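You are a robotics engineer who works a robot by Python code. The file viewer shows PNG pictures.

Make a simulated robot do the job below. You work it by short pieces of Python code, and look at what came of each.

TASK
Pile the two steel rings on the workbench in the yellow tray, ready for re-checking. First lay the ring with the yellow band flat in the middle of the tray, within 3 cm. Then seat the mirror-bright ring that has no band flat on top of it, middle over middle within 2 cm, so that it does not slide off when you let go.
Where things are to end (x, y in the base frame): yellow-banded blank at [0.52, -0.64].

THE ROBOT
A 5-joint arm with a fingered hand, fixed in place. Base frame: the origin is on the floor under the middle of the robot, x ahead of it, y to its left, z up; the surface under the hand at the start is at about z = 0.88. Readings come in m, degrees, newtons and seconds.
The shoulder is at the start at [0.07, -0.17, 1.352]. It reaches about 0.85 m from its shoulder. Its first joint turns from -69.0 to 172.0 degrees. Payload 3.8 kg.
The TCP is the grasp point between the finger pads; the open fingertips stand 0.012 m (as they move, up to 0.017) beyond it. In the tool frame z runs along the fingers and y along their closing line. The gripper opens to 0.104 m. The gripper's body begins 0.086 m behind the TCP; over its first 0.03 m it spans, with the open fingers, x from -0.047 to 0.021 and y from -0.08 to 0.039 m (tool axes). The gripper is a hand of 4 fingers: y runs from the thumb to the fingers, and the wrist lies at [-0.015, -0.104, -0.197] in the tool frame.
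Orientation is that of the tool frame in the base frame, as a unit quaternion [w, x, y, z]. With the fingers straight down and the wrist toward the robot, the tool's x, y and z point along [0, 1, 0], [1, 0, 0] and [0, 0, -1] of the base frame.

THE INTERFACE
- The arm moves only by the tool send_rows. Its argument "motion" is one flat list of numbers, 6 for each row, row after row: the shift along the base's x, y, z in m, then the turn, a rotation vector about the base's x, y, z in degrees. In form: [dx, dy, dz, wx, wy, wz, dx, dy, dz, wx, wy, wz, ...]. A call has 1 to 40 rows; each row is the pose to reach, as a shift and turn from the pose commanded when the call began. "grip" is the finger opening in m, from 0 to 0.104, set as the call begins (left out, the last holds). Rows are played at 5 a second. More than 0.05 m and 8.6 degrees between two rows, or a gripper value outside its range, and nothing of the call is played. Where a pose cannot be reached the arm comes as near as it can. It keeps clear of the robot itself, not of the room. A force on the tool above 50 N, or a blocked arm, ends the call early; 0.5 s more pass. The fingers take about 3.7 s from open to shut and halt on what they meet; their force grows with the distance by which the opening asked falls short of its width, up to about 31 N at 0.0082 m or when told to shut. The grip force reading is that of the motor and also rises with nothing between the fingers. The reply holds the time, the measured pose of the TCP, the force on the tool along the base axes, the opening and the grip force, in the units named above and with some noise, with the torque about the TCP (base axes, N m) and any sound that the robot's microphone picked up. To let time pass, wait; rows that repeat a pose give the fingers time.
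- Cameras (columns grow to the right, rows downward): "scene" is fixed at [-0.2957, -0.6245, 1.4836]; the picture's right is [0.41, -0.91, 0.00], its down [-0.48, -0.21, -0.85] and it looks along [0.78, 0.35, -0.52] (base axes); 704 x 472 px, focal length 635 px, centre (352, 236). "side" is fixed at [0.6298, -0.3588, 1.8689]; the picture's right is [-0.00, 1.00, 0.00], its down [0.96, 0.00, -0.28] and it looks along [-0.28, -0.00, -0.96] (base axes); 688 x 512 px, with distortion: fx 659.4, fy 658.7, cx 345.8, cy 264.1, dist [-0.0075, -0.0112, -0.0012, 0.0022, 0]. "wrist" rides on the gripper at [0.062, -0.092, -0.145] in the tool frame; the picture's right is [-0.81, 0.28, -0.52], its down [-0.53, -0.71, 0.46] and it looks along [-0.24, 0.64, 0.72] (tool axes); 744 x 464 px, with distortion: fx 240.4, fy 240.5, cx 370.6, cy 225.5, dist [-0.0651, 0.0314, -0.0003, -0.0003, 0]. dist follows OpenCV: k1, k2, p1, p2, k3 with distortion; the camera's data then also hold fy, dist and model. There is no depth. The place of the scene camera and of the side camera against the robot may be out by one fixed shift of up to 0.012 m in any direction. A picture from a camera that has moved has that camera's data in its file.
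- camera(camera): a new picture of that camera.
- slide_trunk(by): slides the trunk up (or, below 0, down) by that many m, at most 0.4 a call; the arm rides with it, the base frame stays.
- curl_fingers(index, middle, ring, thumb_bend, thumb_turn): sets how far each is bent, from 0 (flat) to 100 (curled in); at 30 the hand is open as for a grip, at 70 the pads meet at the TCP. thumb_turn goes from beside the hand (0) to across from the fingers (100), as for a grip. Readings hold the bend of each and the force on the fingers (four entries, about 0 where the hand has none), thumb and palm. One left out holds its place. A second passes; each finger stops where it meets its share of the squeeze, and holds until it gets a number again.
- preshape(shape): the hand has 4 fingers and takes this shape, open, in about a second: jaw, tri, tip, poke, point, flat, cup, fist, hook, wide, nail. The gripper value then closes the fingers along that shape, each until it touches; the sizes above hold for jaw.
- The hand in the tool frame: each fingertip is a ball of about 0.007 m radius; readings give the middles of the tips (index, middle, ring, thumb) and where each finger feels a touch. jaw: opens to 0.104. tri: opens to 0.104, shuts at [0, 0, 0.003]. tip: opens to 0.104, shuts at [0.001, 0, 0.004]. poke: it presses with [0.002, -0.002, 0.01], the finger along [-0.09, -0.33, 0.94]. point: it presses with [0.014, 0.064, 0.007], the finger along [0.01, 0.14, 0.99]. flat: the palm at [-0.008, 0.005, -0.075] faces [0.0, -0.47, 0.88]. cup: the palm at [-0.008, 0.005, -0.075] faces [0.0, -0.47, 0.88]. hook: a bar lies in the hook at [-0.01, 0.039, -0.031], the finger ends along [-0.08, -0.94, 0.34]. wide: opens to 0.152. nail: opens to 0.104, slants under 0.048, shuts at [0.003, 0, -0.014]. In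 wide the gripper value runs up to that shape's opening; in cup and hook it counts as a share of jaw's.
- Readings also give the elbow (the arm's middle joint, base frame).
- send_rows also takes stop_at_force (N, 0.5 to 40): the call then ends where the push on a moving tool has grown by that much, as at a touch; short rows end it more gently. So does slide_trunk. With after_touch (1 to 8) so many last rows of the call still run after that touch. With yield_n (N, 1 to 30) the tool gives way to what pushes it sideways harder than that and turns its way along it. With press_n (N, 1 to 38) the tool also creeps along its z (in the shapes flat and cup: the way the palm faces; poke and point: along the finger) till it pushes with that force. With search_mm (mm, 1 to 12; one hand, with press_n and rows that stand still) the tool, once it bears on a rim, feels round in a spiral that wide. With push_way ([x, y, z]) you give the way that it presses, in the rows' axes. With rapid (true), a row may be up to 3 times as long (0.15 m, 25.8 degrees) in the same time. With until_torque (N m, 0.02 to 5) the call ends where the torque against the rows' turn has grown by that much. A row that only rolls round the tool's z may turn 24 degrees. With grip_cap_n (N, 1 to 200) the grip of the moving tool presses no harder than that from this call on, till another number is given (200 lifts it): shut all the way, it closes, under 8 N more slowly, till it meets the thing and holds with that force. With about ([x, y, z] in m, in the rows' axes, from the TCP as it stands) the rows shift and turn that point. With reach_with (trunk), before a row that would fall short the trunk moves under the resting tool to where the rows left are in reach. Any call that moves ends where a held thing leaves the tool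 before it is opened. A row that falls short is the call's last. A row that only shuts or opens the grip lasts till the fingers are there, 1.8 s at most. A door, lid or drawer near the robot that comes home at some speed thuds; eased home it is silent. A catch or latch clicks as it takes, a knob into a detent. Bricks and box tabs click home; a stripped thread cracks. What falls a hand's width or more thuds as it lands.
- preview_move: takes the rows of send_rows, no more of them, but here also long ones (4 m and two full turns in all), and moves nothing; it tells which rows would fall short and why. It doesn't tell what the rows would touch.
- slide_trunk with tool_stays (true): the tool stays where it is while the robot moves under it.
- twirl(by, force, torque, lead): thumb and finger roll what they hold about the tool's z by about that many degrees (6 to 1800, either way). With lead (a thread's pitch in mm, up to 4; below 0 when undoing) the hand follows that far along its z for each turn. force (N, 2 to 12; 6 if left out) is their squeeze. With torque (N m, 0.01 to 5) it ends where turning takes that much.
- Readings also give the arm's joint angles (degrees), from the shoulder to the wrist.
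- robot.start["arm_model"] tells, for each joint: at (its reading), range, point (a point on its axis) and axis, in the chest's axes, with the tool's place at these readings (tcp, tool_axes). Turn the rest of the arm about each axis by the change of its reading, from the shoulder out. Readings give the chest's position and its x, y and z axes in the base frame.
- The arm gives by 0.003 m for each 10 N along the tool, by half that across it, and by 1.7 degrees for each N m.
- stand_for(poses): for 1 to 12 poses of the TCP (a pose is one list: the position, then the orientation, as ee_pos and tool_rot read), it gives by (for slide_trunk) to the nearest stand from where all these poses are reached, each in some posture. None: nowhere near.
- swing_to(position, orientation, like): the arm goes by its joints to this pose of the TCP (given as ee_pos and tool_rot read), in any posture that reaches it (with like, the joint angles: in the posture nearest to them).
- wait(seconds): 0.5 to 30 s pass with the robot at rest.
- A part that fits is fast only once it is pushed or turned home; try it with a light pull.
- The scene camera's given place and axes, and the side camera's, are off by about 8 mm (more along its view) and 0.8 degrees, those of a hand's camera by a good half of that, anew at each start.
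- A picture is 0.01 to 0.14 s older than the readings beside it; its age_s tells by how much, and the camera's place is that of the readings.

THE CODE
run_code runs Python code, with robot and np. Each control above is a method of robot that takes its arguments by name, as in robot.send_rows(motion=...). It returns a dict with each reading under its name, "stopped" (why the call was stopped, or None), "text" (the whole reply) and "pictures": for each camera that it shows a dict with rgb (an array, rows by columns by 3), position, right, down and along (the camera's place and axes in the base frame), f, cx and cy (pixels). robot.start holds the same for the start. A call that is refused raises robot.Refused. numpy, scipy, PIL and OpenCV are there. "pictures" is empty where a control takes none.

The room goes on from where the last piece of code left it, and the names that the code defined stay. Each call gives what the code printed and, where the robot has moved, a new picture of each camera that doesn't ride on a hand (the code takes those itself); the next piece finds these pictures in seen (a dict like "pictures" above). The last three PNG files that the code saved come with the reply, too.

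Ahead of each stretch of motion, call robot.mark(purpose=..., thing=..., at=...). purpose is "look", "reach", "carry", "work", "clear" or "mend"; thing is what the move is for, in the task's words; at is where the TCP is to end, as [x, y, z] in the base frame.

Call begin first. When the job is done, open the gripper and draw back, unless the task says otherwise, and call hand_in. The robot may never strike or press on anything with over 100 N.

Request:
begin()

```text
The code runs in /workdir/runs/start0.
time: 0.0
ee_pos: [0.5031, -0.3147, 1.0282]
tool_rot: [0.0, 0.707, 0.707, 0.0]
wrist_force: [-0.7, -0.8, -0.6]
wrist_torque: [-0.01, 0.01, -0.01]
grip_width: 0.1038
grip_force: 0.1
shape: jaw
bend: [30.0, 30.0, 30.0, 30.0, 97.0]
finger forces: [0.0, 0.1, 0.0, 0.0, 0.0, 0.1]
fingertips: [[0.006, 0.0577, 0.0028], [-0.0102, 0.0592, 0.0043], [-0.0274, 0.0586, 0.0003], [-0.0001, -0.0586, 0.002]]
joint angles: [-53.0, 139.5, 0.0, 115.2, 0.0, -25.2, 139.5]
elbow: [0.296, -0.3912, 1.4849]
trunk travel left (down, up): [-0.804, 0.136]
chest position: [0.0007, 0.0001, 1.3517]
chest axes: [[1.0, 0.0, -0.0001], [0.0, 1.0, 0.0002], [0.0001, -0.0002, 1.0]]
at 0 s; pictures: scene, side
```

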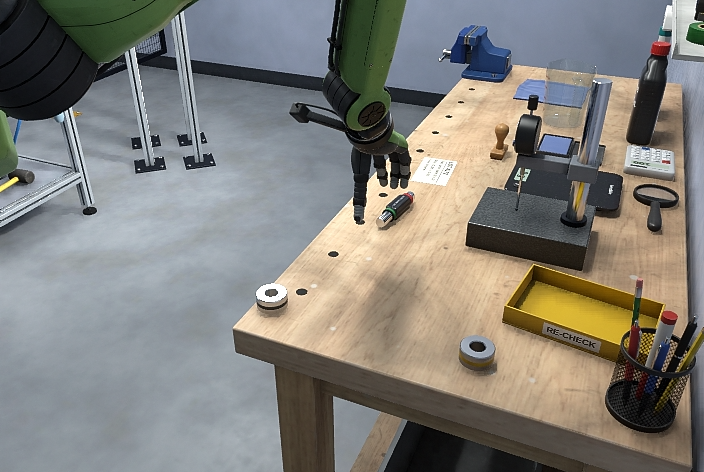

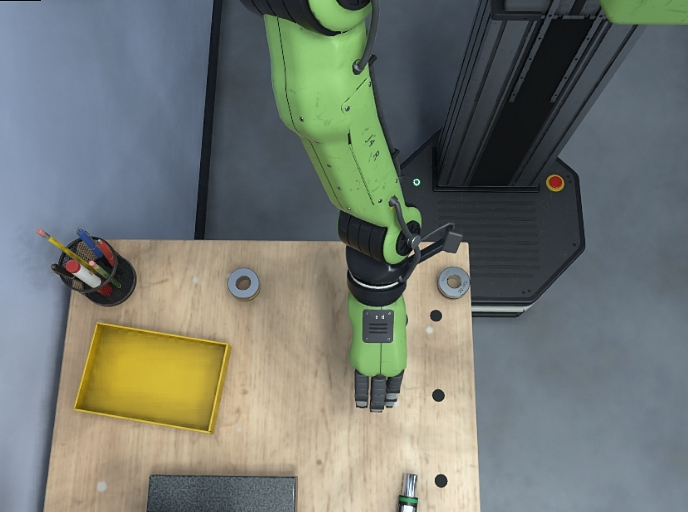

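```python
from PIL import Image
import cv2, json
st=robot.start
print(st.keys())
print(st['arm_model'])
for k,p in st['pictures'].items():
    print(k,{a:b for a,b in p.items() if a!='rgb'})
def crop(p,x0,y0,x1,y1,s,name):
    im=Image.fromarray(np.asarray(p['rgb']).astype(np.uint8)).crop((x0,y0,x1,y1))
    im=im.resize(((x1-x0)*s,(y1-y0)*s),Image.BICUBIC); im.save(name); return im
crop(st['pictures']['scene'],230,240,704,440,3,'a.png')
crop(st['pictures']['side'],50,220,500,460,3,'b.png')
w=robot.camera(camera='wrist')
p=w['pictures']['wrist'];print({a:b for a,b in p.items() if a!='rgb'})
crop(p,0,0,744,464,2,'c.png')
```

```text
dict_keys(['stopped', 'text', 'time', 'ee_pos', 'tool_rot', 'wrist_force', 'wrist_torque', 'grip_width', 'grip_force', 'shape', 'bend', 'finger forces', 'fingertips', 'joint angles', 'elbow', 'trunk travel left (down, up)', 'chest position', 'chest axes', 'pictures', 'arm_model'])
{'at': [-53.03, 139.46, 0.0, 115.19, 0.0, -25.21, 139.46], 'range': [[-66.0, 170.0], [-23.0, 147.0], [0.0, 0.0], [2.0, 144.0], [0.0, 0.0], [-115.0, 115.0], [-172.0, 172.0]], 'point': [[0.0699, -0.1001, 0.0001], [0.0699, -0.1693, 0.0001], [0.1318, -0.2355, 0.0467], [0.2939, -0.3899, 0.1317], [0.3437, -0.3823, 0.0506], [0.3988, -0.329, -0.1262], [0.4319, -0.329, -0.1701]], 'axis': [[0.0, -1.0, 0.0002], [-0.6015, 0.0002, 0.7989], [0.0, 0.0, 0.0], [0.5192, 0.7601, 0.3908], [0.0, 0.0, 0.0], [0.5192, 0.7601, 0.3908], [0.6017, -0.0004, -0.7987]], 'slides': [False, False, False, False, False, False, False], 'tcp': [0.5032, -0.3141, -0.3235], 'tool_axes': [[0.0001, 1.0, -0.0004], [1.0, -0.0001, -0.0001], [-0.0001, -0.0004, -1.0]]}
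scene {'position': array([-0.2957, -0.6245,  1.4836]), 'right': array([ 0.4098, -0.9122,  0.    ]), 'down': array([-0.4783, -0.2148, -0.8515]), 'along': array([ 0.7768,  0.3489, -0.5243]), 'f': 635.1, 'cx': 352.0, 'cy': 236.0, 'age_s': 0.042}
wrist {'position': array([ 0.4113, -0.2513,  1.1732]), 'right': array([ 0.2758, -0.8102,  0.517 ]), 'down': array([-0.7126, -0.5334, -0.4557]), 'along': array([ 0.6451, -0.2428, -0.7245]), 'f': 240.4, 'cx': 370.6, 'cy': 225.5, 'fy': 240.5, 'dist': array([-0.0651,  0.0314, -0.0003, -0.0003,  0.    ]), 'model': 'radial', 'age_s': 0.023}
side {'position': array([ 0.6298, -0.3588,  1.8689]), 'right': array([-0.0016,  1.    ,  0.    ]), 'down': array([ 0.9602,  0.0015, -0.2793]), 'along': array([-2.793e-01, -5.000e-04, -9.602e-01]), 'f': 659.4, 'cx': 345.8, 'cy': 264.1, 'fy': 658.7, 'dist': array([-0.0075, -0.0112, -0.0012,  0.0022,  0.    ]), 'model': 'radial', 'age_s': 0.037}
{'position': array([ 0.4113, -0.2513,  1.1732]), 'right': array([ 0.2758, -0.8102,  0.517 ]), 'down': array([-0.7126, -0.5334, -0.4557]), 'along': array([ 0.6451, -0.2428, -0.7245]), 'f': 240.4, 'cx': 370.6, 'cy': 225.5, 'fy': 240.5, 'dist': array([-0.0651,  0.0314, -0.0003, -0.0003,  0.    ]), 'model': 'radial', 'age_s': 0.023}
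at 0 s; pictures: a.png, b.png, c.png
```

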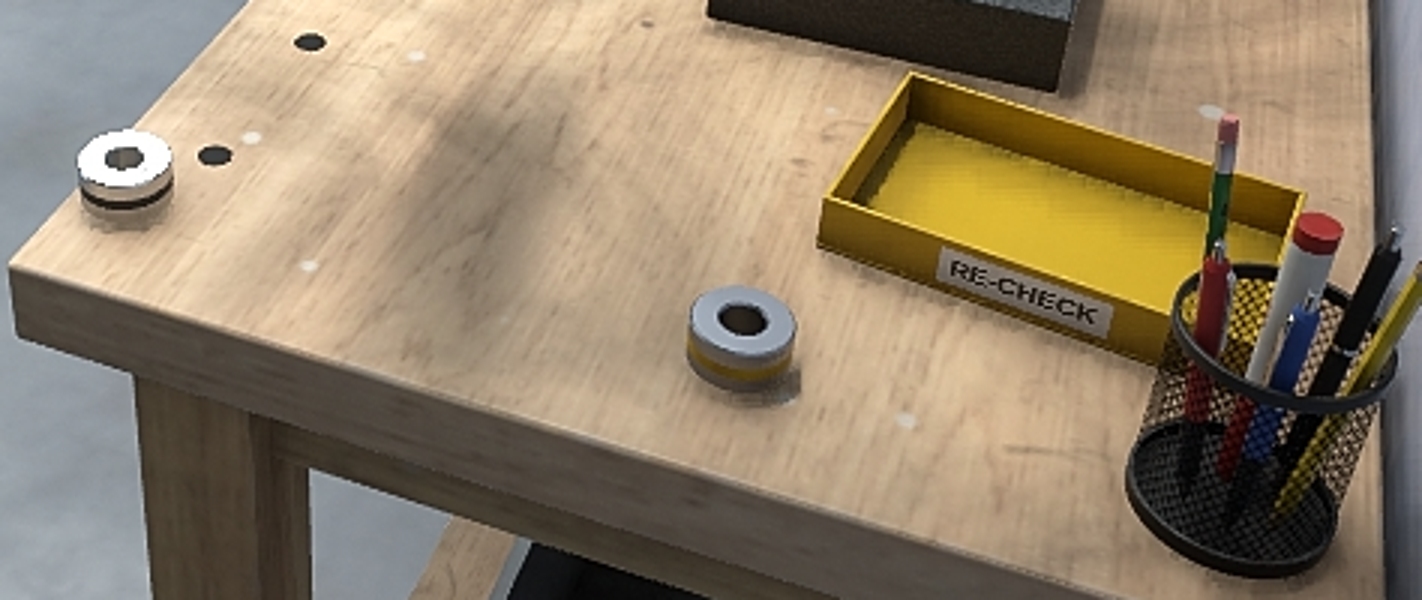

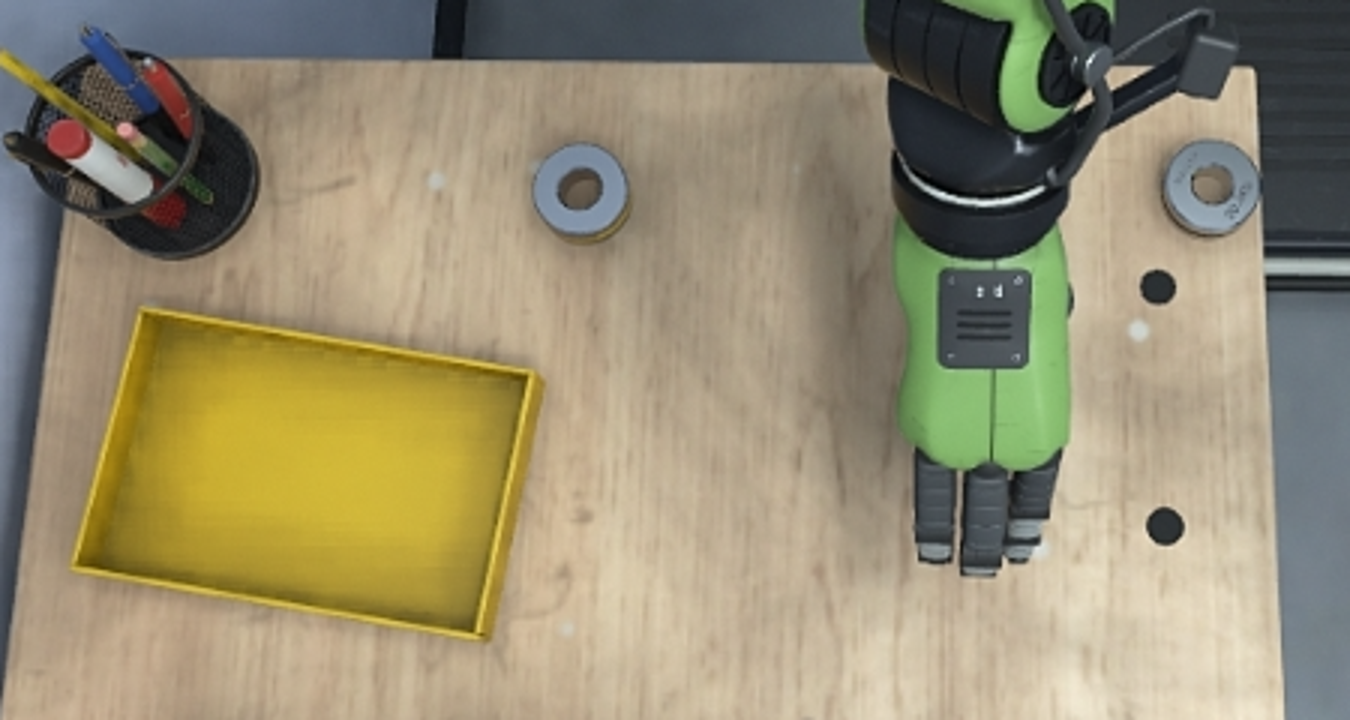

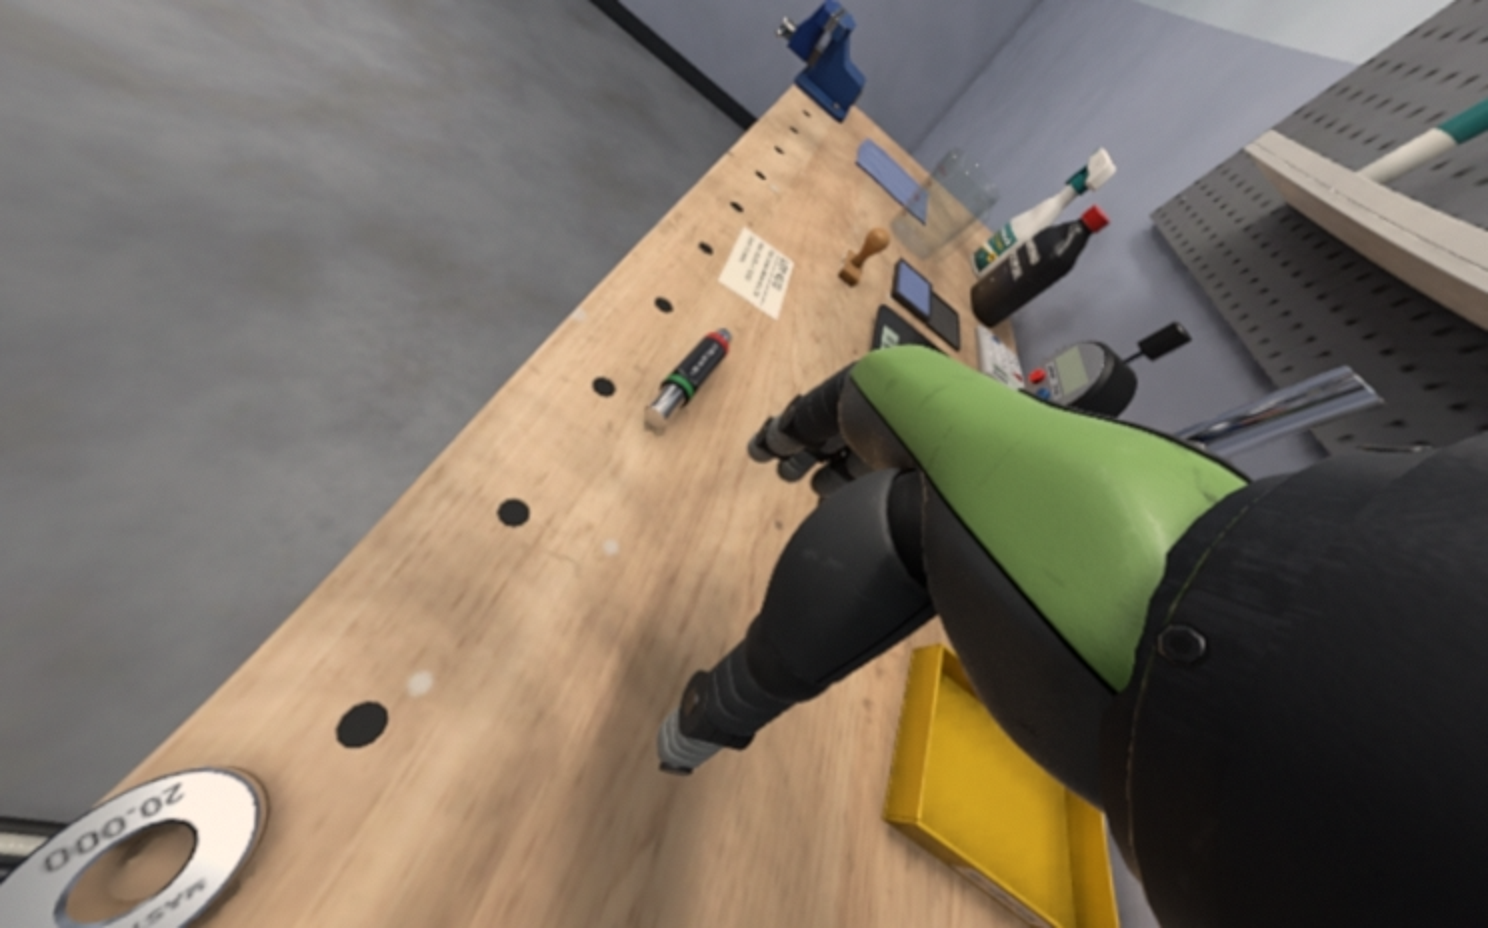

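```python
def grab(cam,n=6):
    ims=[]
    for i in range(n):
        p=robot.camera(camera=cam)['pictures'][cam]; ims.append(np.asarray(p['rgb']).astype(float))
    q=dict(p); q['rgb']=np.mean(ims,0).round().astype(np.uint8); return q
P0={c:grab(c) for c in ['scene','side','wrist']}
def KD(p):
    K=np.array([[p['f'],0,p['cx']],[0,p.get('fy',p['f']),p['cy']],[0,0,1.]]); D=np.array(p.get('dist',np.zeros(5)),float); return K,D
def Rm(p):
    R=np.array([p['right'],p['down'],p['along']],float); u,s,vt=np.linalg.svd(R); return u@vt
def ray(p,u,v):
    K,D=KD(p)
    x=cv2.undistortPointsIter(np.array([[[u,v]]],float),K,D,None,None,(cv2.TERM_CRITERIA_COUNT|cv2.TERM_CRITERIA_EPS,100,1e-9))[0,0]
    d=Rm(p).T@np.array([x[0],x[1],1]); return np.array(p['position'],float),d/np.linalg.norm(d)
def onz(p,u,v,z):
    o,d=ray(p,u,v); return o+d*(z-o[2])/d[2]
def proj(p,X):
    X=np.atleast_2d(np.array(X,float)); K,D=KD(p); c=(X-p['position'])@Rm(p).T
    return cv2.projectPoints(c.reshape(-1,1,3),np.zeros(3),np.zeros(3),K,D)[0][:,0]
def tile(items,name):
    ims=[]
    for p,x0,y0,x1,y1,s in items:
        im=Image.fromarray(np.asarray(p['rgb']).astype(np.uint8)).crop((x0,y0,x1,y1)).resize(((x1-x0)*s,(y1-y0)*s),Image.BICUBIC); ims.append(im)
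    W=sum(i.width for i in ims);H=max(i.height for i in ims);o=Image.new('RGB',(W,H));x=0
    for i in ims:o.paste(i,(x,0));x+=i.width
    o.save(name)
tile([(P0['scene'],245,270,305,330,12),(P0['scene'],448,325,508,385,12)],'a.png')
tile([(P0['side'],425,255,485,315,12),(P0['side'],215,255,275,315,12)],'b.png')
crop(P0['scene'],380,0,704,280,4,'c.png')
```

```text
at 0 s; pictures: a.png, b.png, c.png
```

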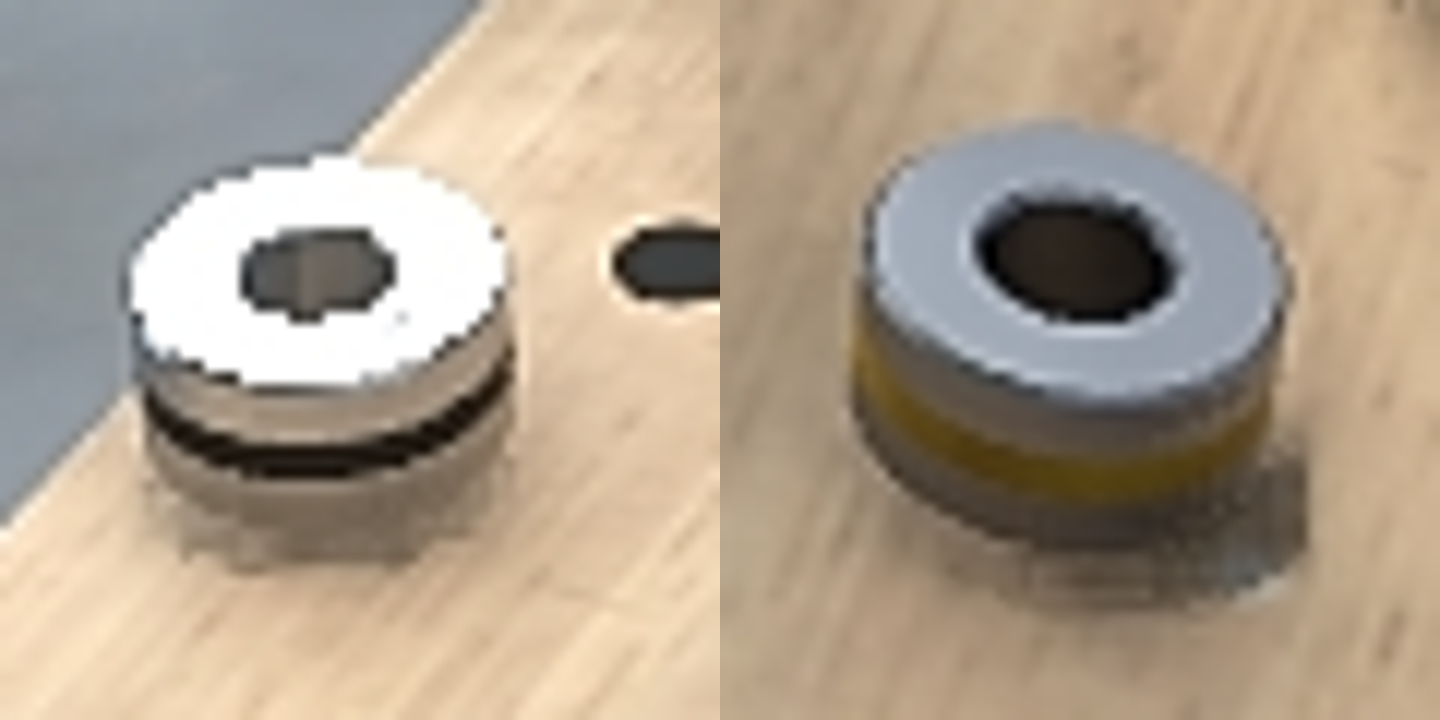

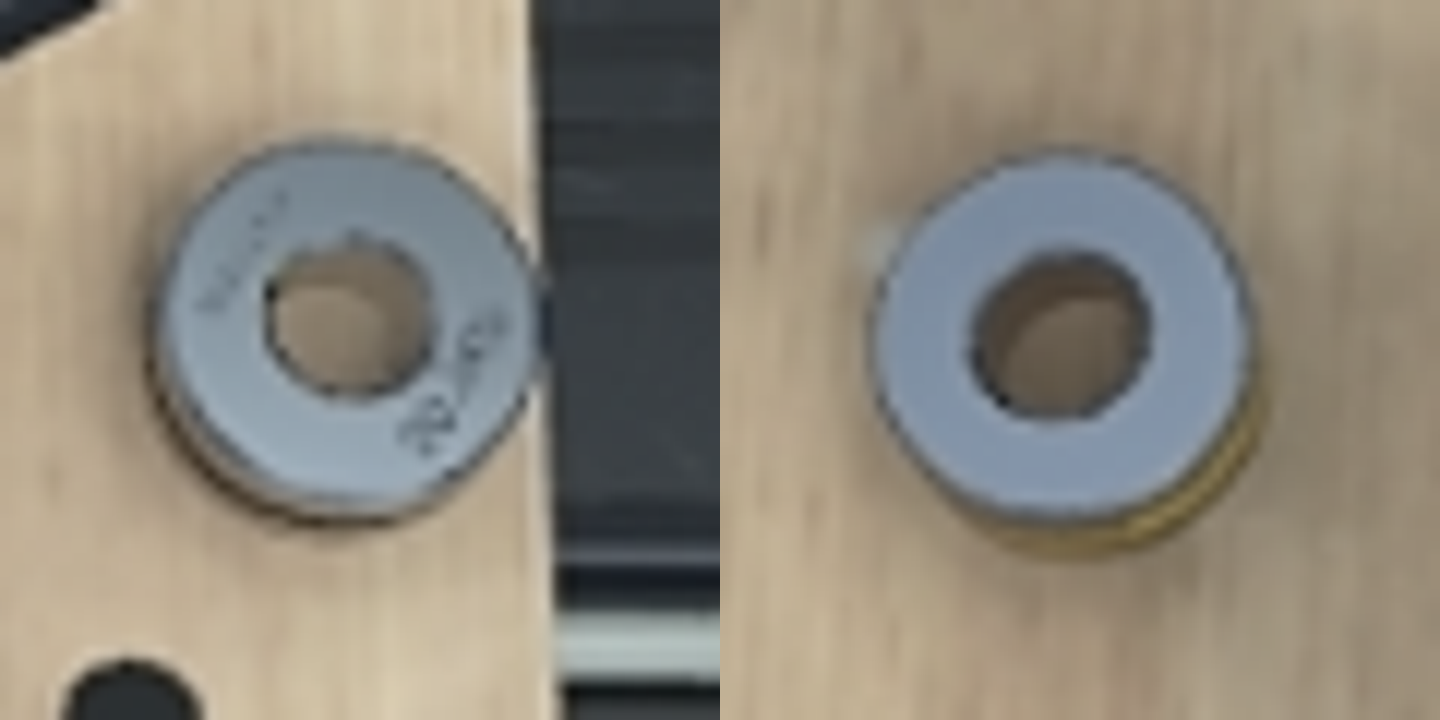

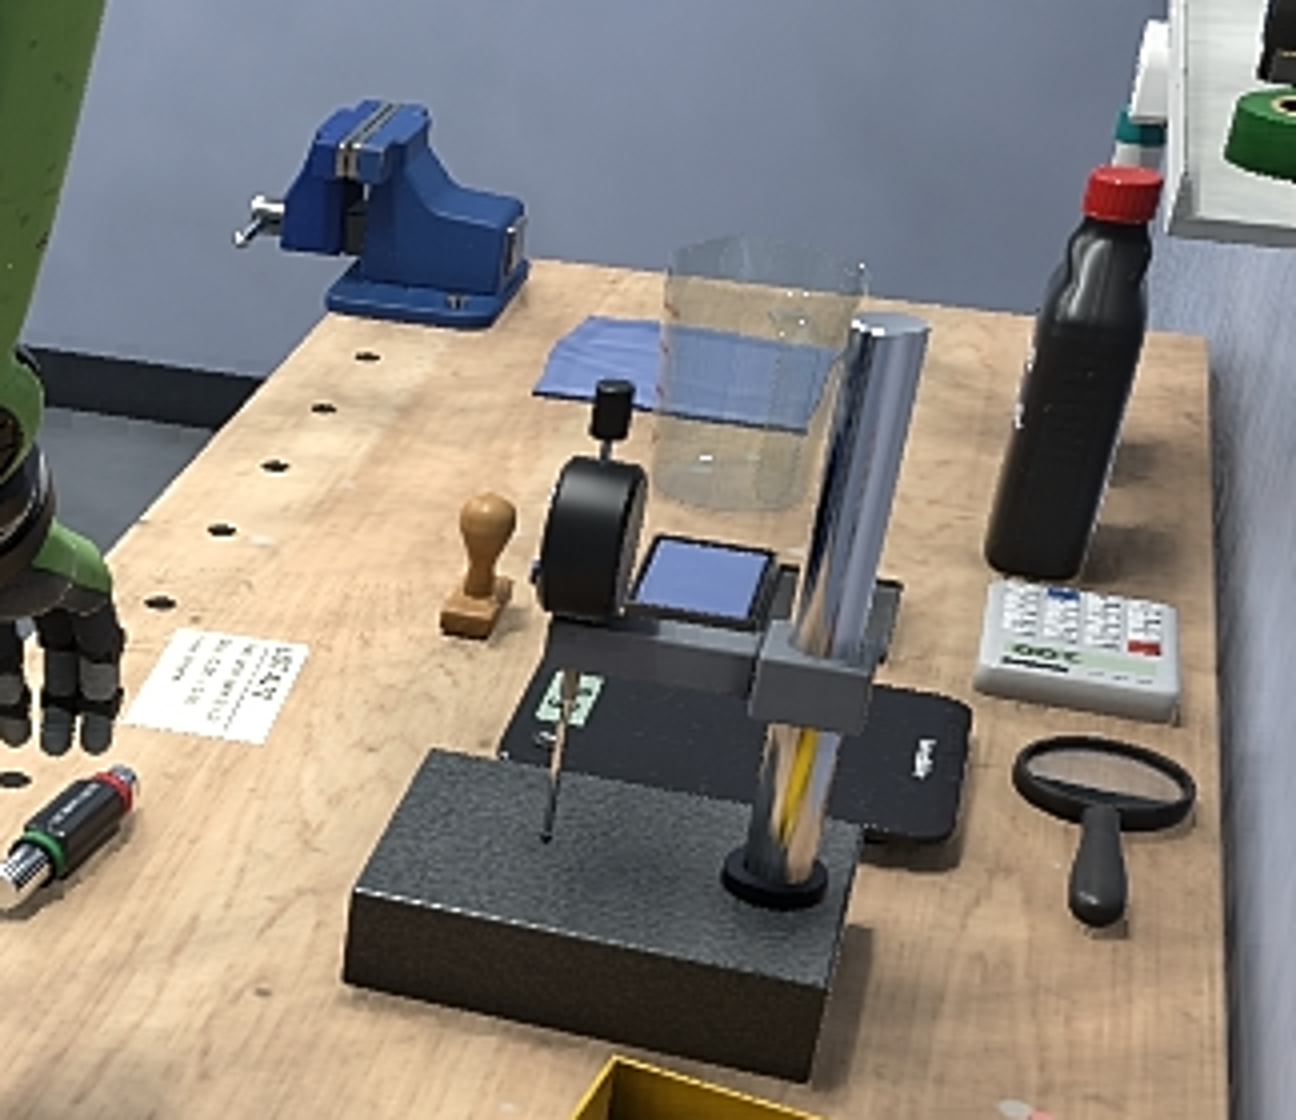

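```python
def blob(p,u,v,r,dark=True):
    im=np.asarray(p['rgb']).astype(float)
    x0,y0=int(u-r),int(v-r); s=im[y0:y0+2*r+1,x0:x0+2*r+1]
    g=s[...,0] if dark else -(s[...,2]/(s[...,0]+1))*200
    bg=np.median(np.r_[g[0],g[-1],g[:,0],g[:,-1]]); lo=np.percentile(g,2)
    w=np.clip(((bg-g)/(bg-lo)-0.3)/0.4,0,1)
    n,l=cv2.connectedComponents((w>0).astype(np.uint8)); w=w*(l==l[r,r])
    yy,xx=np.mgrid[:w.shape[0],:w.shape[1]]
    return (round((w*xx).sum()/w.sum()+x0+.5,2),round((w*yy).sum()/w.sum()+y0+.5,2))
S,T,W=P0['scene'],P0['side'],P0['wrist']
F={}
F['h1']=dict(scene=blob(S,301.5,292,8),side=blob(T,436,315.5,9),w0=blob(W,181,362,18))
F['h2']=dict(scene=blob(S,333,254,8),side=blob(T,438.5,395.5,9),w0=blob(W,256.5,256,12))
F['h3']=dict(side=blob(T,441,481,9),w0=blob(W,301.5,193,8))
F['h4']=dict(scene=blob(S,383,195,6),w0=blob(W,331.5,152,7))
F['h6']=dict(scene=blob(S,420,150.5,6),w0=blob(W,368.5,103.5,5))
F['h7']=dict(scene=blob(S,435.5,132.5,6),w0=blob(W,380,88,4))
F['s1']=dict(scene=blob(S,314,286,6,False),side=blob(T,429.5,330,6,False),w0=blob(W,210,341.5,10,False))
F['s2']=dict(scene=blob(S,368.5,258.7,6,False),w0=blob(W,305.5,273.5,7,False))
F['s3']=dict(scene=blob(S,532,380.5,6,False),side=blob(T,195.5,280.3,6,False))
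F['s4']=dict(scene=blob(S,507,277,5,False),side=blob(T,238.7,429.7,5,False))
for k,v in F.items():
    print(k,v,[onz(P0[c if c!='w0' else 'wrist'],*uv,0.88).round(4)[:2] for c,uv in v.items()])
crop(S,490,250,680,380,7,'a.png')
crop(T,65,310,245,445,7,'b.png')
tile([(S,340,140,420,230,8),(T,345,355,415,425,8)],'c.png')
```

```text
h1 {'scene': (np.float64(301.73), np.float64(291.95)), 'side': (np.float64(436.04), np.float64(315.75)), 'w0': (np.float64(181.18), np.float64(362.55))} [array([ 0.4115, -0.2194]), array([ 0.4242, -0.2214]), array([ 0.4113, -0.23  ])]
h2 {'scene': (np.float64(333.51), np.float64(254.16)), 'side': (np.float64(438.45), np.float64(395.47)), 'w0': (np.float64(256.82), np.float64(256.54))} [array([ 0.5307, -0.2182]), array([ 0.5443, -0.2223]), array([ 0.5304, -0.2296])]
h3 {'side': (np.float64(441.11), np.float64(480.9)), 'w0': (np.float64(302.01), np.float64(193.55))} [array([ 0.6646, -0.223 ]), array([ 0.65  , -0.2293])]
h4 {'scene': (np.float64(383.25), np.float64(195.02)), 'w0': (np.float64(331.89), np.float64(152.62))} [array([ 0.7688, -0.2157]), array([ 0.7696, -0.2288])]
h6 {'scene': (np.float64(420.29), np.float64(150.8)), 'w0': (np.float64(368.44), np.float64(103.51))} [array([ 1.0069, -0.2129]), array([ 1.0096, -0.2281])]
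h7 {'scene': (np.float64(435.5), np.float64(132.66)), 'w0': (np.float64(380.32), np.float64(87.78))} [array([ 1.1258, -0.2115]), array([ 1.1299, -0.2279])]
s1 {'scene': (np.float64(313.86), np.float64(285.96)), 'side': (np.float64(429.62), np.float64(330.24)), 'w0': (np.float64(210.16), np.float64(341.59))} [array([ 0.4337, -0.2296]), array([ 0.4466, -0.232 ]), array([ 0.4338, -0.2403])]
s2 {'scene': (np.float64(368.73), np.float64(258.74)), 'w0': (np.float64(305.47), np.float64(273.49))} [array([ 0.5425, -0.2794]), array([ 0.542 , -0.2908])]
s3 {'scene': (np.float64(532.16), np.float64(380.25)), 'side': (np.float64(195.57), np.float64(280.3))} [array([ 0.3639, -0.5897]), array([ 0.3688, -0.5927])]
s4 {'scene': (np.float64(507.07), np.float64(276.94)), 'side': (np.float64(239.16), np.float64(429.65))} [array([ 0.5859, -0.5074]), array([ 0.5942, -0.5146])]
at 0 s; pictures: a.png, b.png, c.png
```

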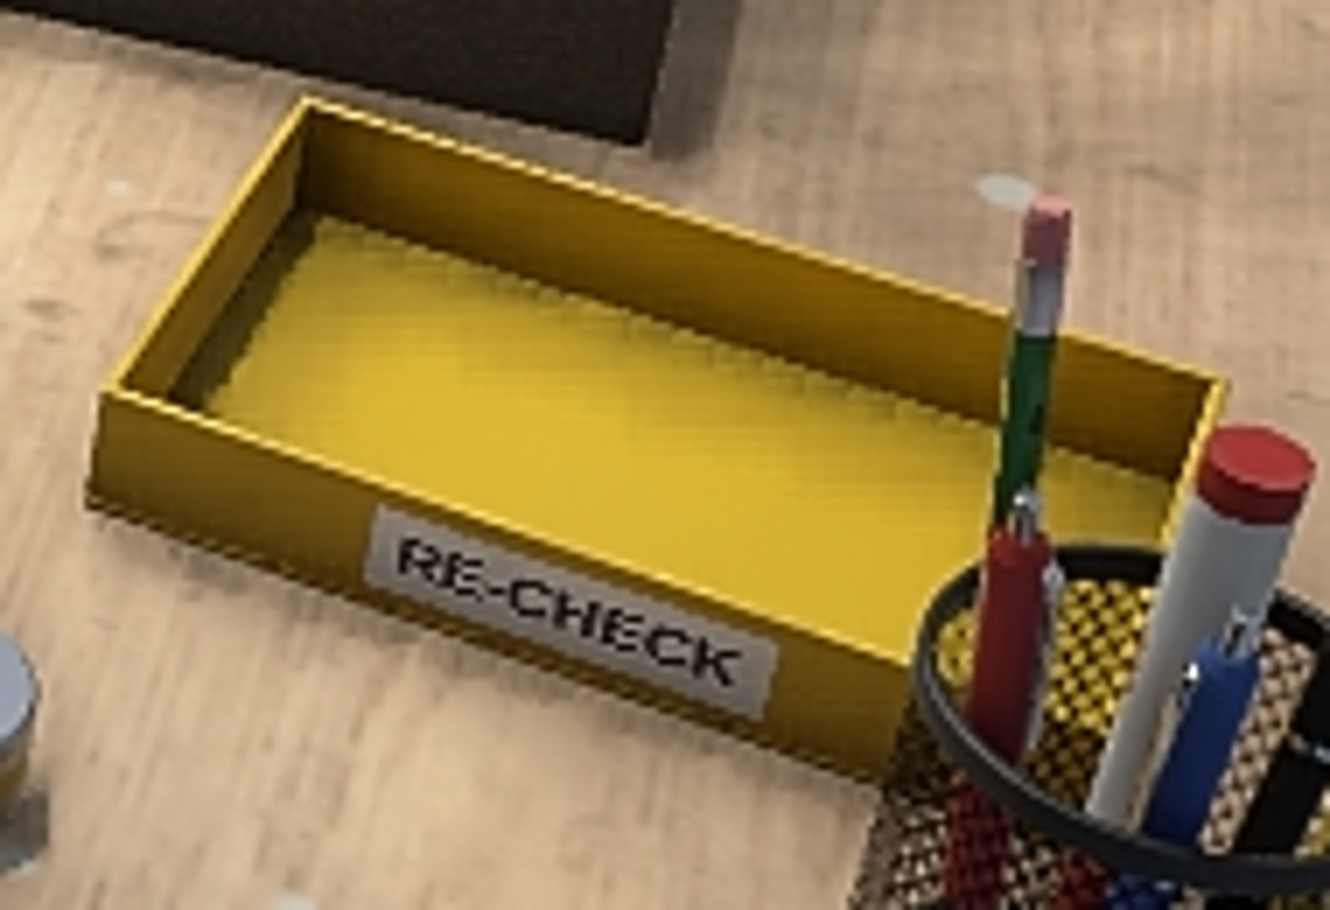

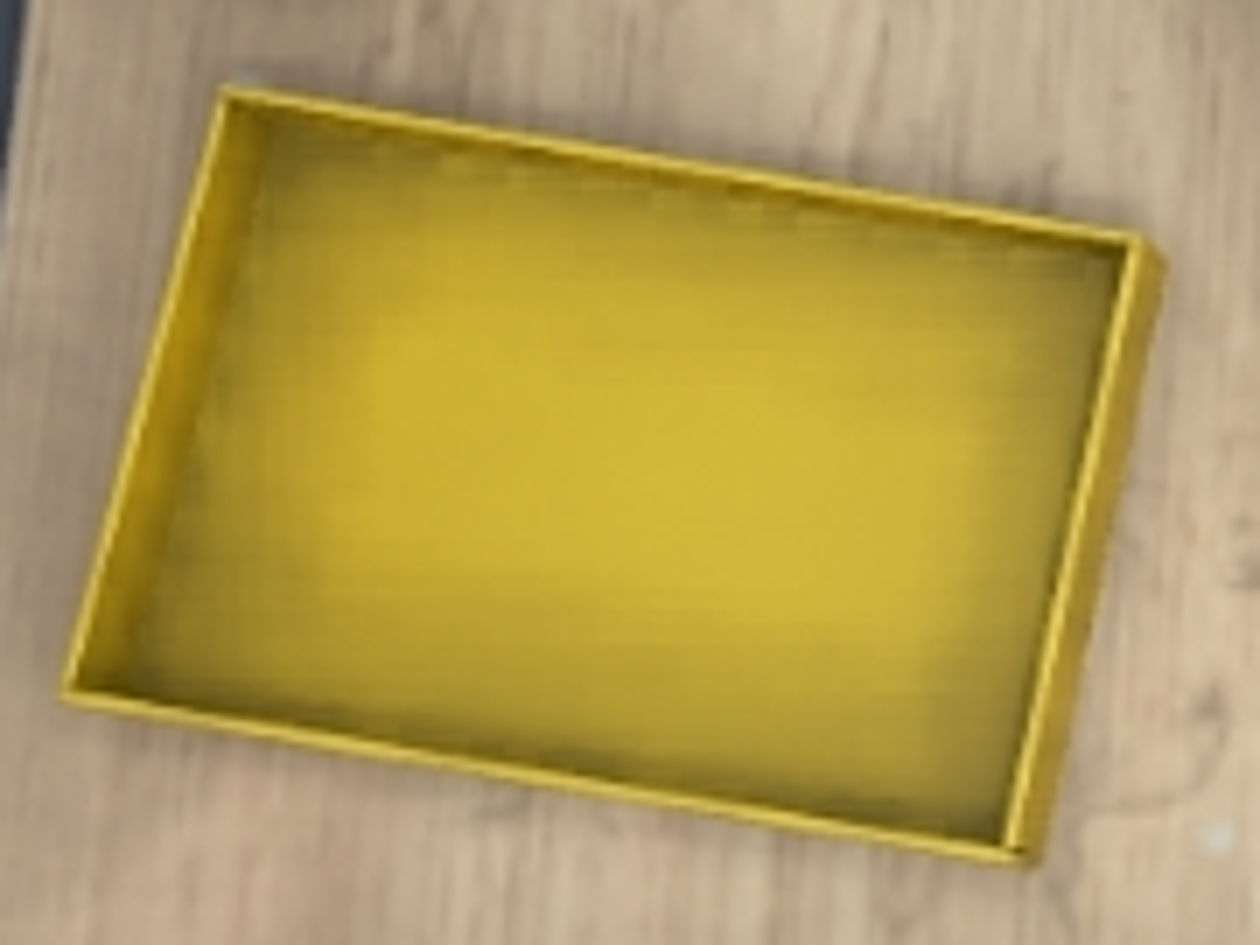

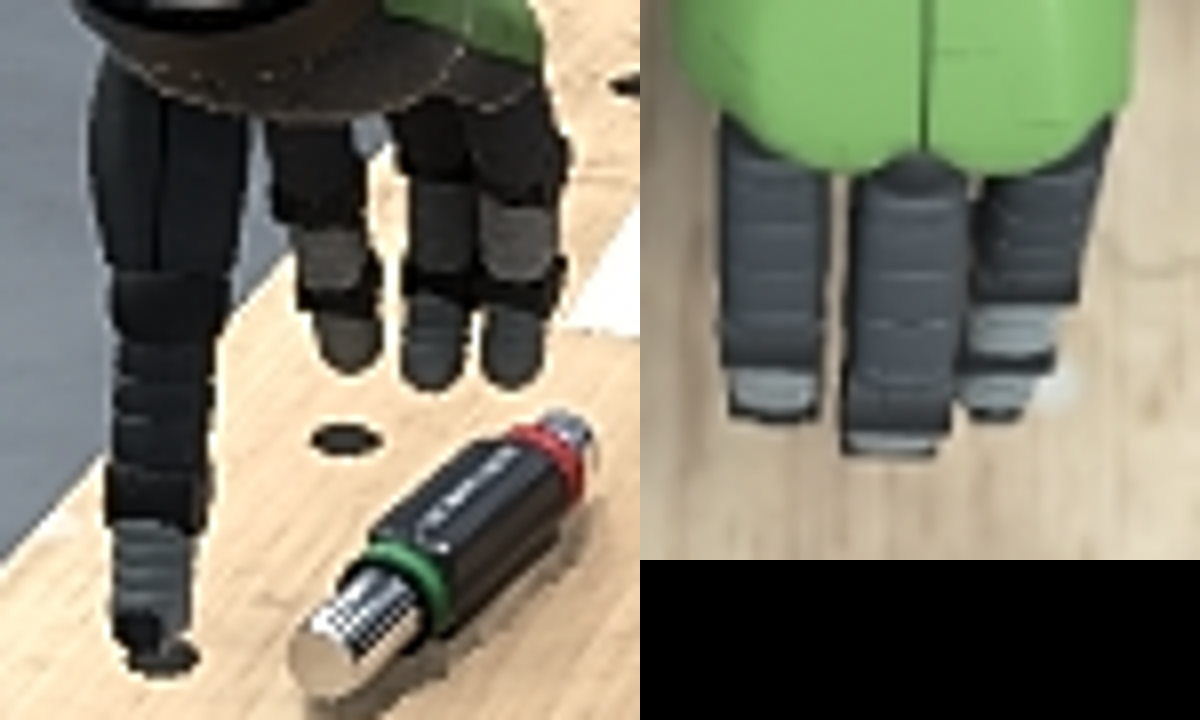

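```python
from scipy.spatial.transform import Rotation as Rot
from PIL import ImageDraw
def Rq(q): return Rot.from_quat([q[1],q[2],q[3],q[0]]).as_matrix()
def qR(R):
    q=Rot.from_matrix(R).as_quat(); return [float(q[3]),float(q[0]),float(q[1]),float(q[2])]
def tips(r): return np.array(r['ee_pos'])+np.array(r['fingertips'])@Rq(r['tool_rot']).T
def overlay(p,box,s,pts=(),balls=(),lines=()):
    x0,y0,x1,y1=box
    im=Image.fromarray(np.asarray(p['rgb']).astype(np.uint8)).crop(box).resize(((x1-x0)*s,(y1-y0)*s),Image.BICUBIC)
    d=ImageDraw.Draw(im)
    for X in pts:
        u,v=(proj(p,X)[0]-[x0,y0])*s; d.line([u-5,v,u+5,v],fill='red');d.line([u,v-5,u,v+5],fill='red')
    for X,r in balls:
        dv=np.array(X)-p['position'];dv/=np.linalg.norm(dv);a=np.cross(dv,[0,1,0.2]);a/=np.linalg.norm(a);b=np.cross(dv,a)
        t=np.linspace(0,2*np.pi,40);L=X+r*(np.outer(np.cos(t),a)+np.outer(np.sin(t),b))
        d.line([tuple(q) for q in (proj(p,L)-[x0,y0])*s],fill='cyan')
    for L in lines:
        d.line([tuple(q) for q in (proj(p,L)-[x0,y0])*s],fill='red')
    return im
def hcat(ims,name):
    W_=sum(i.width for i in ims);H=max(i.height for i in ims);o=Image.new('RGB',(W_,H));x=0
    for i in ims:o.paste(i,(x,0));x+=i.width
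    o.save(name)
tp=tips(st);B=[(t,0.007) for t in tp]
hcat([overlay(S,(340,160,420,230),10,balls=B),overlay(T,(345,355,415,425),10,balls=B)],'a.png')
hcat([overlay(W,(360,190,440,260),9,balls=B),overlay(W,(310,330,390,400),9,balls=B)],'b.png')
hcat([overlay(W,(0,370,150,464),6),overlay(W,(430,310,500,430),6)],'c.png')
print(proj(S,tp),proj(W,tp))
```

```text
[[391.31887428 181.40343478]
 [401.1221636  183.73914837]
 [411.31607841 183.6575681 ]
 [366.31026571 214.62168102]] [[383.10911803 216.03470524]
 [396.48871299 225.17126974]
 [413.28388457 233.49251319]
 [345.18608023 352.80799945]]
at 0 s; pictures: a.png, b.png, c.png
```

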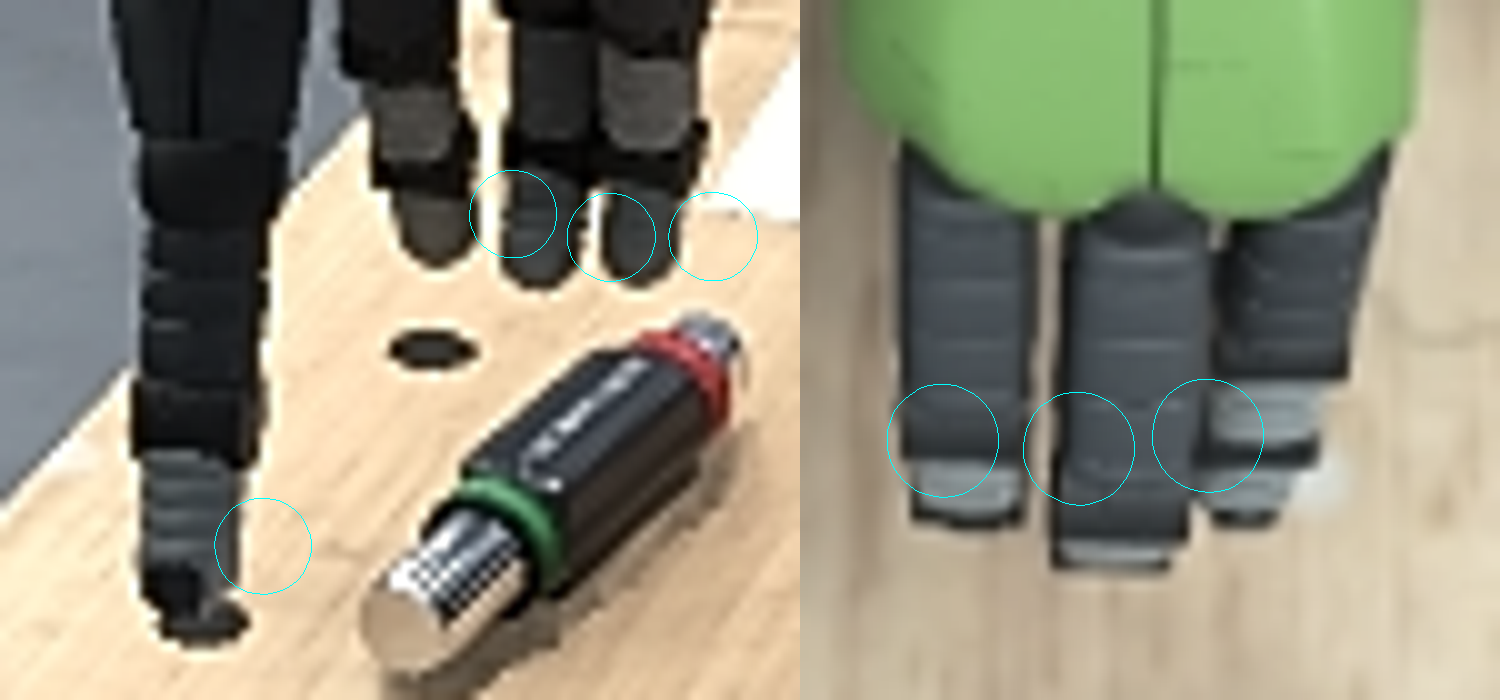

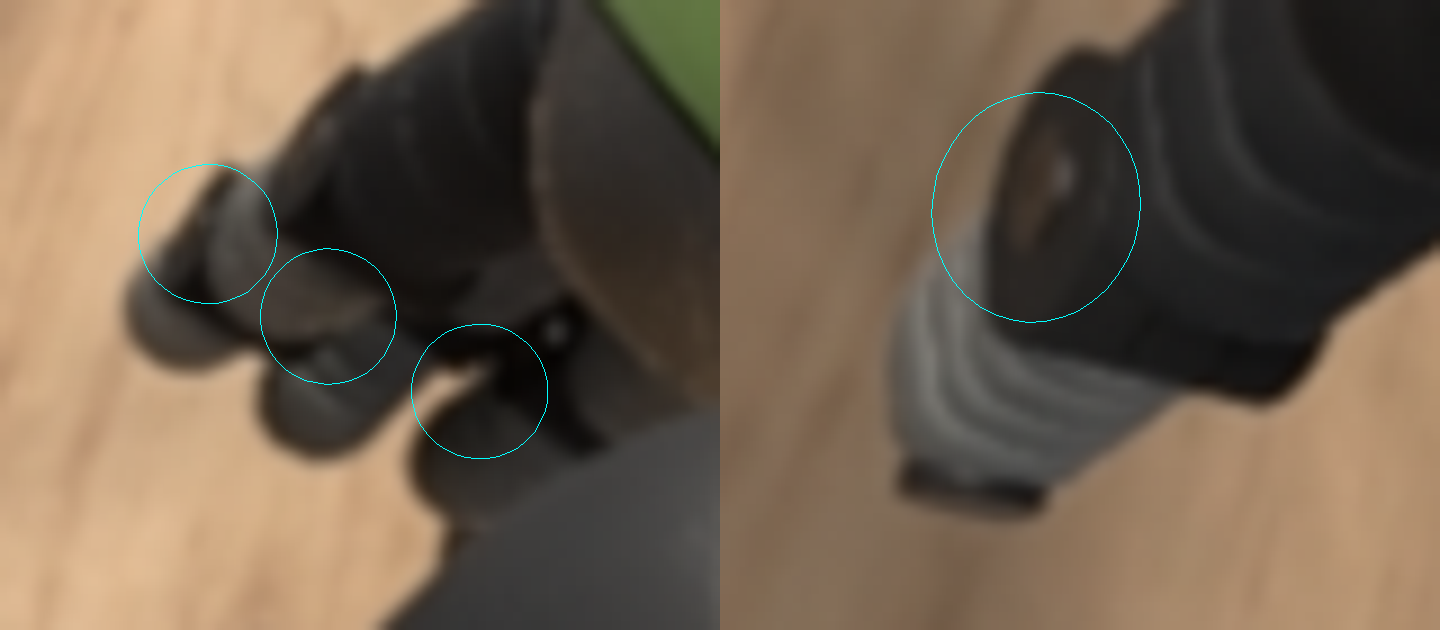

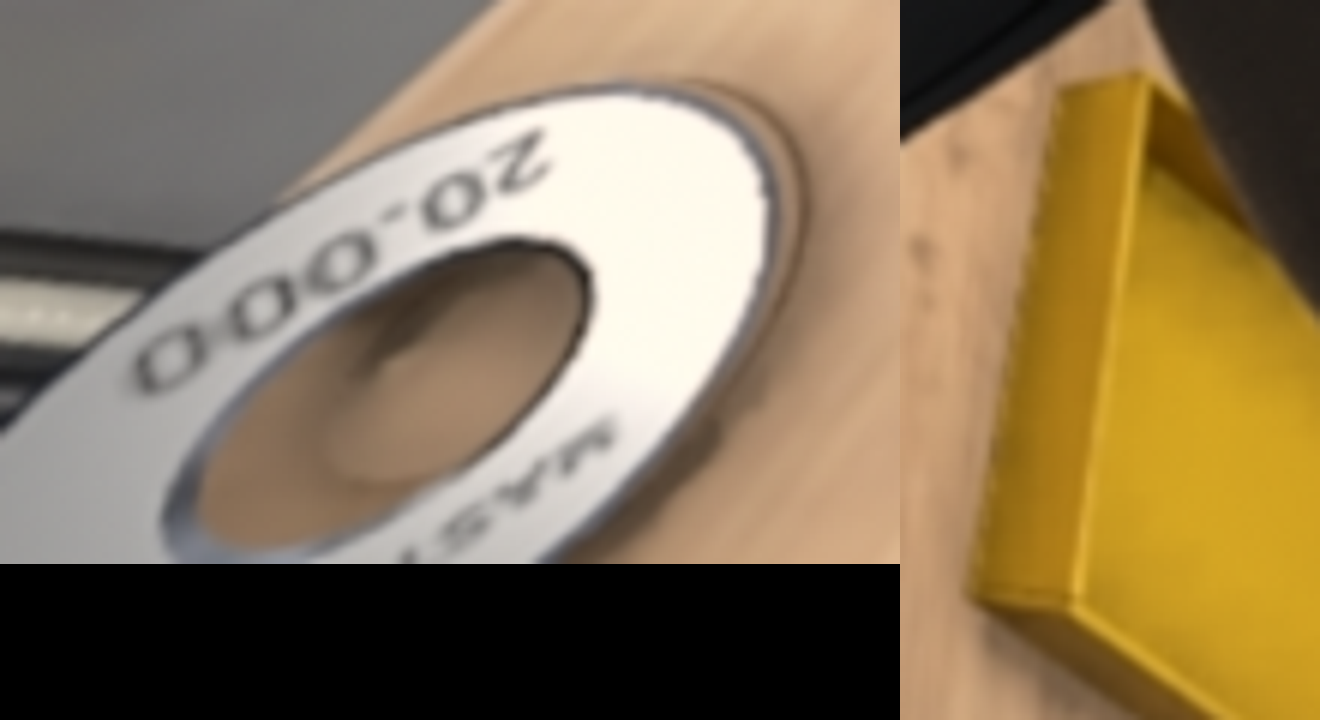

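```python
from scipy.optimize import least_squares
G={}  # free 3D points
G['tA']=dict(scene=(490+108/7,250+390/7),side=(65+1136/7,310+239/7),w0=(430+(1076-900)/6,310+606/6))
G['tB']=dict(scene=(490+306/7,250+101/7),side=(65+1012/7,310+856/7),w0=(430+(1141-900)/6,310+76/6))
G['tC']=dict(scene=(490+1221/7,250+379/7),side=(65+67/7,310+696/7))
G['Y']=dict(scene=(448+(1077-720)/12,325+259/12),side=(215+(1061-720)/12,255+336/12))
G['M']=dict(scene=(245+318/12,270+273/12),side=(425+351/12,255+319/12))
TIP=[('scene',tp[0],(383.8,182.6),(.6,.8)),('scene',tp[1],(393.7,184.7),(.6,.8)),('scene',tp[2],(403.8,184.6),(.6,.8)),('scene',tp[3],(358.9,216.0),(.6,1.5)),
('w0',tp[0],(381.1,224.4),(1,1)),('w0',tp[1],(395.8,234.2),(1,1)),('w0',tp[2],(412.7,241.3),(1,1)),('w0',tp[3],(339.8,373),(2,2)),
('side',tp[0],(389.2,402.2),(.8,2.5)),('side',tp[1],(376,404),(.8,4)),('side',tp[2],(361.8,402.2),(.8,3))]
views={'scene':(S,'scene'),'side':(T,'side'),'w0':(W,'wrist')}
cams=['scene','side','wrist']
def adj(p,c):
    q=dict(p);R=Rm(p);q['position']=np.array(p['position'])+R.T@c[:3]
    R2=Rot.from_rotvec(c[3:6]).as_matrix()@R;q['right'],q['down'],q['along']=R2;return q
def BA(z0=0.88,zs=0.004,verbose=True):
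    fk=list(F);gk=list(G)
    x0=[0]*18+[0.88]
    for k in fk:
        v,uv=next(iter(F[k].items()));x0+=list(onz(views[v][0],*uv,0.88)[:2])
    for k in gk:
        v,uv=next(iter(G[k].items()));x0+=list(onz(views[v][0],*uv,0.9))
    def un(x):
        C={c:x[6*i:6*i+6] for i,c in enumerate(cams)};z=x[18];X={};j=19
        for k in fk:X[k]=np.r_[x[j:j+2],z];j+=2
        for k in gk:X[k]=x[j:j+3];j+=3
        return C,z,X
    def res(x,show=False):
        C,z,X=un(x);r=[]
        V={v:adj(p,C[c]) for v,(p,c) in views.items()}
        for c in cams:
            s=0.005 if c=='wrist' else 0.009;a=np.radians(0.4 if c=='wrist' else 0.7)
            r+=list(C[c][:3]/s)+list(C[c][3:]/a)
        r.append((z-z0)/zs)
        for D,s in((F,0.4),(G,0.5)):
            for k,o in D.items():
                for v,uv in o.items():
                    e=proj(V[v],X[k])[0]-uv;r+=list(e/(s*(1.5 if v[0]=='w' else 1)))
                    if show and abs(e).max()>0.7:print(k,v,e.round(2))
        for v,Xp,uv,s in TIP:
            e=proj(V[v],Xp)[0]-uv;r+=list(e/s)
            if show:print('tip',v,e.round(2))
        return np.array(r)
    so=least_squares(res,np.array(x0,float),x_scale=0.01)
    C,z,X=un(so.x)
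    if verbose:
        res(so.x,True);sd=np.sqrt(np.diag(np.linalg.inv(so.jac.T@so.jac)));_,sz,SX=un(sd)
        for c in cams:print(c,(C[c][:3]*1000).round(1),np.degrees(C[c][3:]).round(2))
        print('z',z,sz,'cost',so.cost)
        for k in X:print(k,X[k].round(4),SX[k].round(4))
    return C,z,X
C,ZB,X=BA()
Sa,Ta,Wa=adj(S,C['scene']),adj(T,C['side']),adj(W,C['wrist'])
tD=onz(Ta,65+225/7,310+92/7,X['tA'][2]);print(tD,(tD+X['tA']+X['tB']+X['tC'])/4)
def circ(c,r,z=None):
    t=np.linspace(0,2*np.pi,60);return np.c_[c[0]+r*np.cos(t),c[1]+r*np.sin(t),np.full(60,c[2] if z is None else z)]
def ringl(c,r=0.024,zb=None): return [circ(c,r),circ(c,0.01),circ(c,r,ZB if zb is None else zb)]
hcat([overlay(Sa,(245,270,305,330),12,lines=ringl(X['M'])),overlay(Sa,(448,325,508,385),12,lines=ringl(X['Y']))],'a.png')
hcat([overlay(Ta,(425,255,485,315),12,lines=ringl(X['M'])),overlay(Ta,(215,255,275,315),12,lines=ringl(X['Y']))],'b.png')
hcat([overlay(Wa,(0,370,150,464),6,lines=ringl(X['M']))],'c.png')
```

```text
tip scene [ 0.01 -0.11]
tip scene [-0.05  0.09]
tip scene [0.05 0.06]
tip scene [-0.18 -0.06]
tip w0 [0.48 0.27]
tip w0 [-0.43 -0.45]
tip w0 [-0.1   0.89]
tip w0 [ 1.76 -2.44]
tip side [-0.18 -0.88]
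tip side [-0.02 -1.53]
tip side [ 0.48 -0.64]
scene [ 2.8 -0.4  3.9] [-0.1  -0.51 -0.28]
side [-0.5 -1.   6.5] [-0.04  0.32  0.5 ]
wrist [ 2.2 -8.1  5.3] [ 0.07  0.15 -0.12]
z 0.8800878840973916 0.0013839514107139735 cost 7.156206640091854
h1 [ 0.4206 -0.2278  0.8801] [0.0011 0.0009 0.0014]
h2 [ 0.54   -0.2275  0.8801] [0.0011 0.0008 0.0014]
h3 [ 0.6596 -0.2271  0.8801] [0.0015 0.001  0.0014]
h4 [ 0.7791 -0.2271  0.8801] [0.0027 0.0015 0.0014]
h6 [ 1.0183 -0.2265  0.8801] [0.0049 0.0023 0.0014]
h7 [ 1.1378 -0.2263  0.8801] [0.0062 0.0028 0.0014]
s1 [ 0.4431 -0.2381  0.8801] [0.001  0.0009 0.0014]
s2 [ 0.5514 -0.2888  0.8801] [0.0012 0.0008 0.0014]
s3 [ 0.3691 -0.5974  0.8801] [0.0017 0.0019 0.0014]
s4 [ 0.5925 -0.5174  0.8801] [0.0015 0.0013 0.0014]
tA [ 0.4732 -0.5362  0.9115] [0.0013 0.0014 0.0015]
tB [ 0.5978 -0.5542  0.9111] [0.0016 0.0015 0.0016]
tC [ 0.5692 -0.7482  0.9119] [0.0023 0.0025 0.0017]
Y [ 0.3786 -0.5193  0.9034] [0.0015 0.0015 0.0016]
M [ 0.3729 -0.2021  0.9034] [0.0014 0.0012 0.0017]
[ 0.4442744  -0.7303639   0.91151366] [ 0.52111014 -0.64223197  0.91150653]
at 0 s; pictures: a.png, b.png, c.png
```

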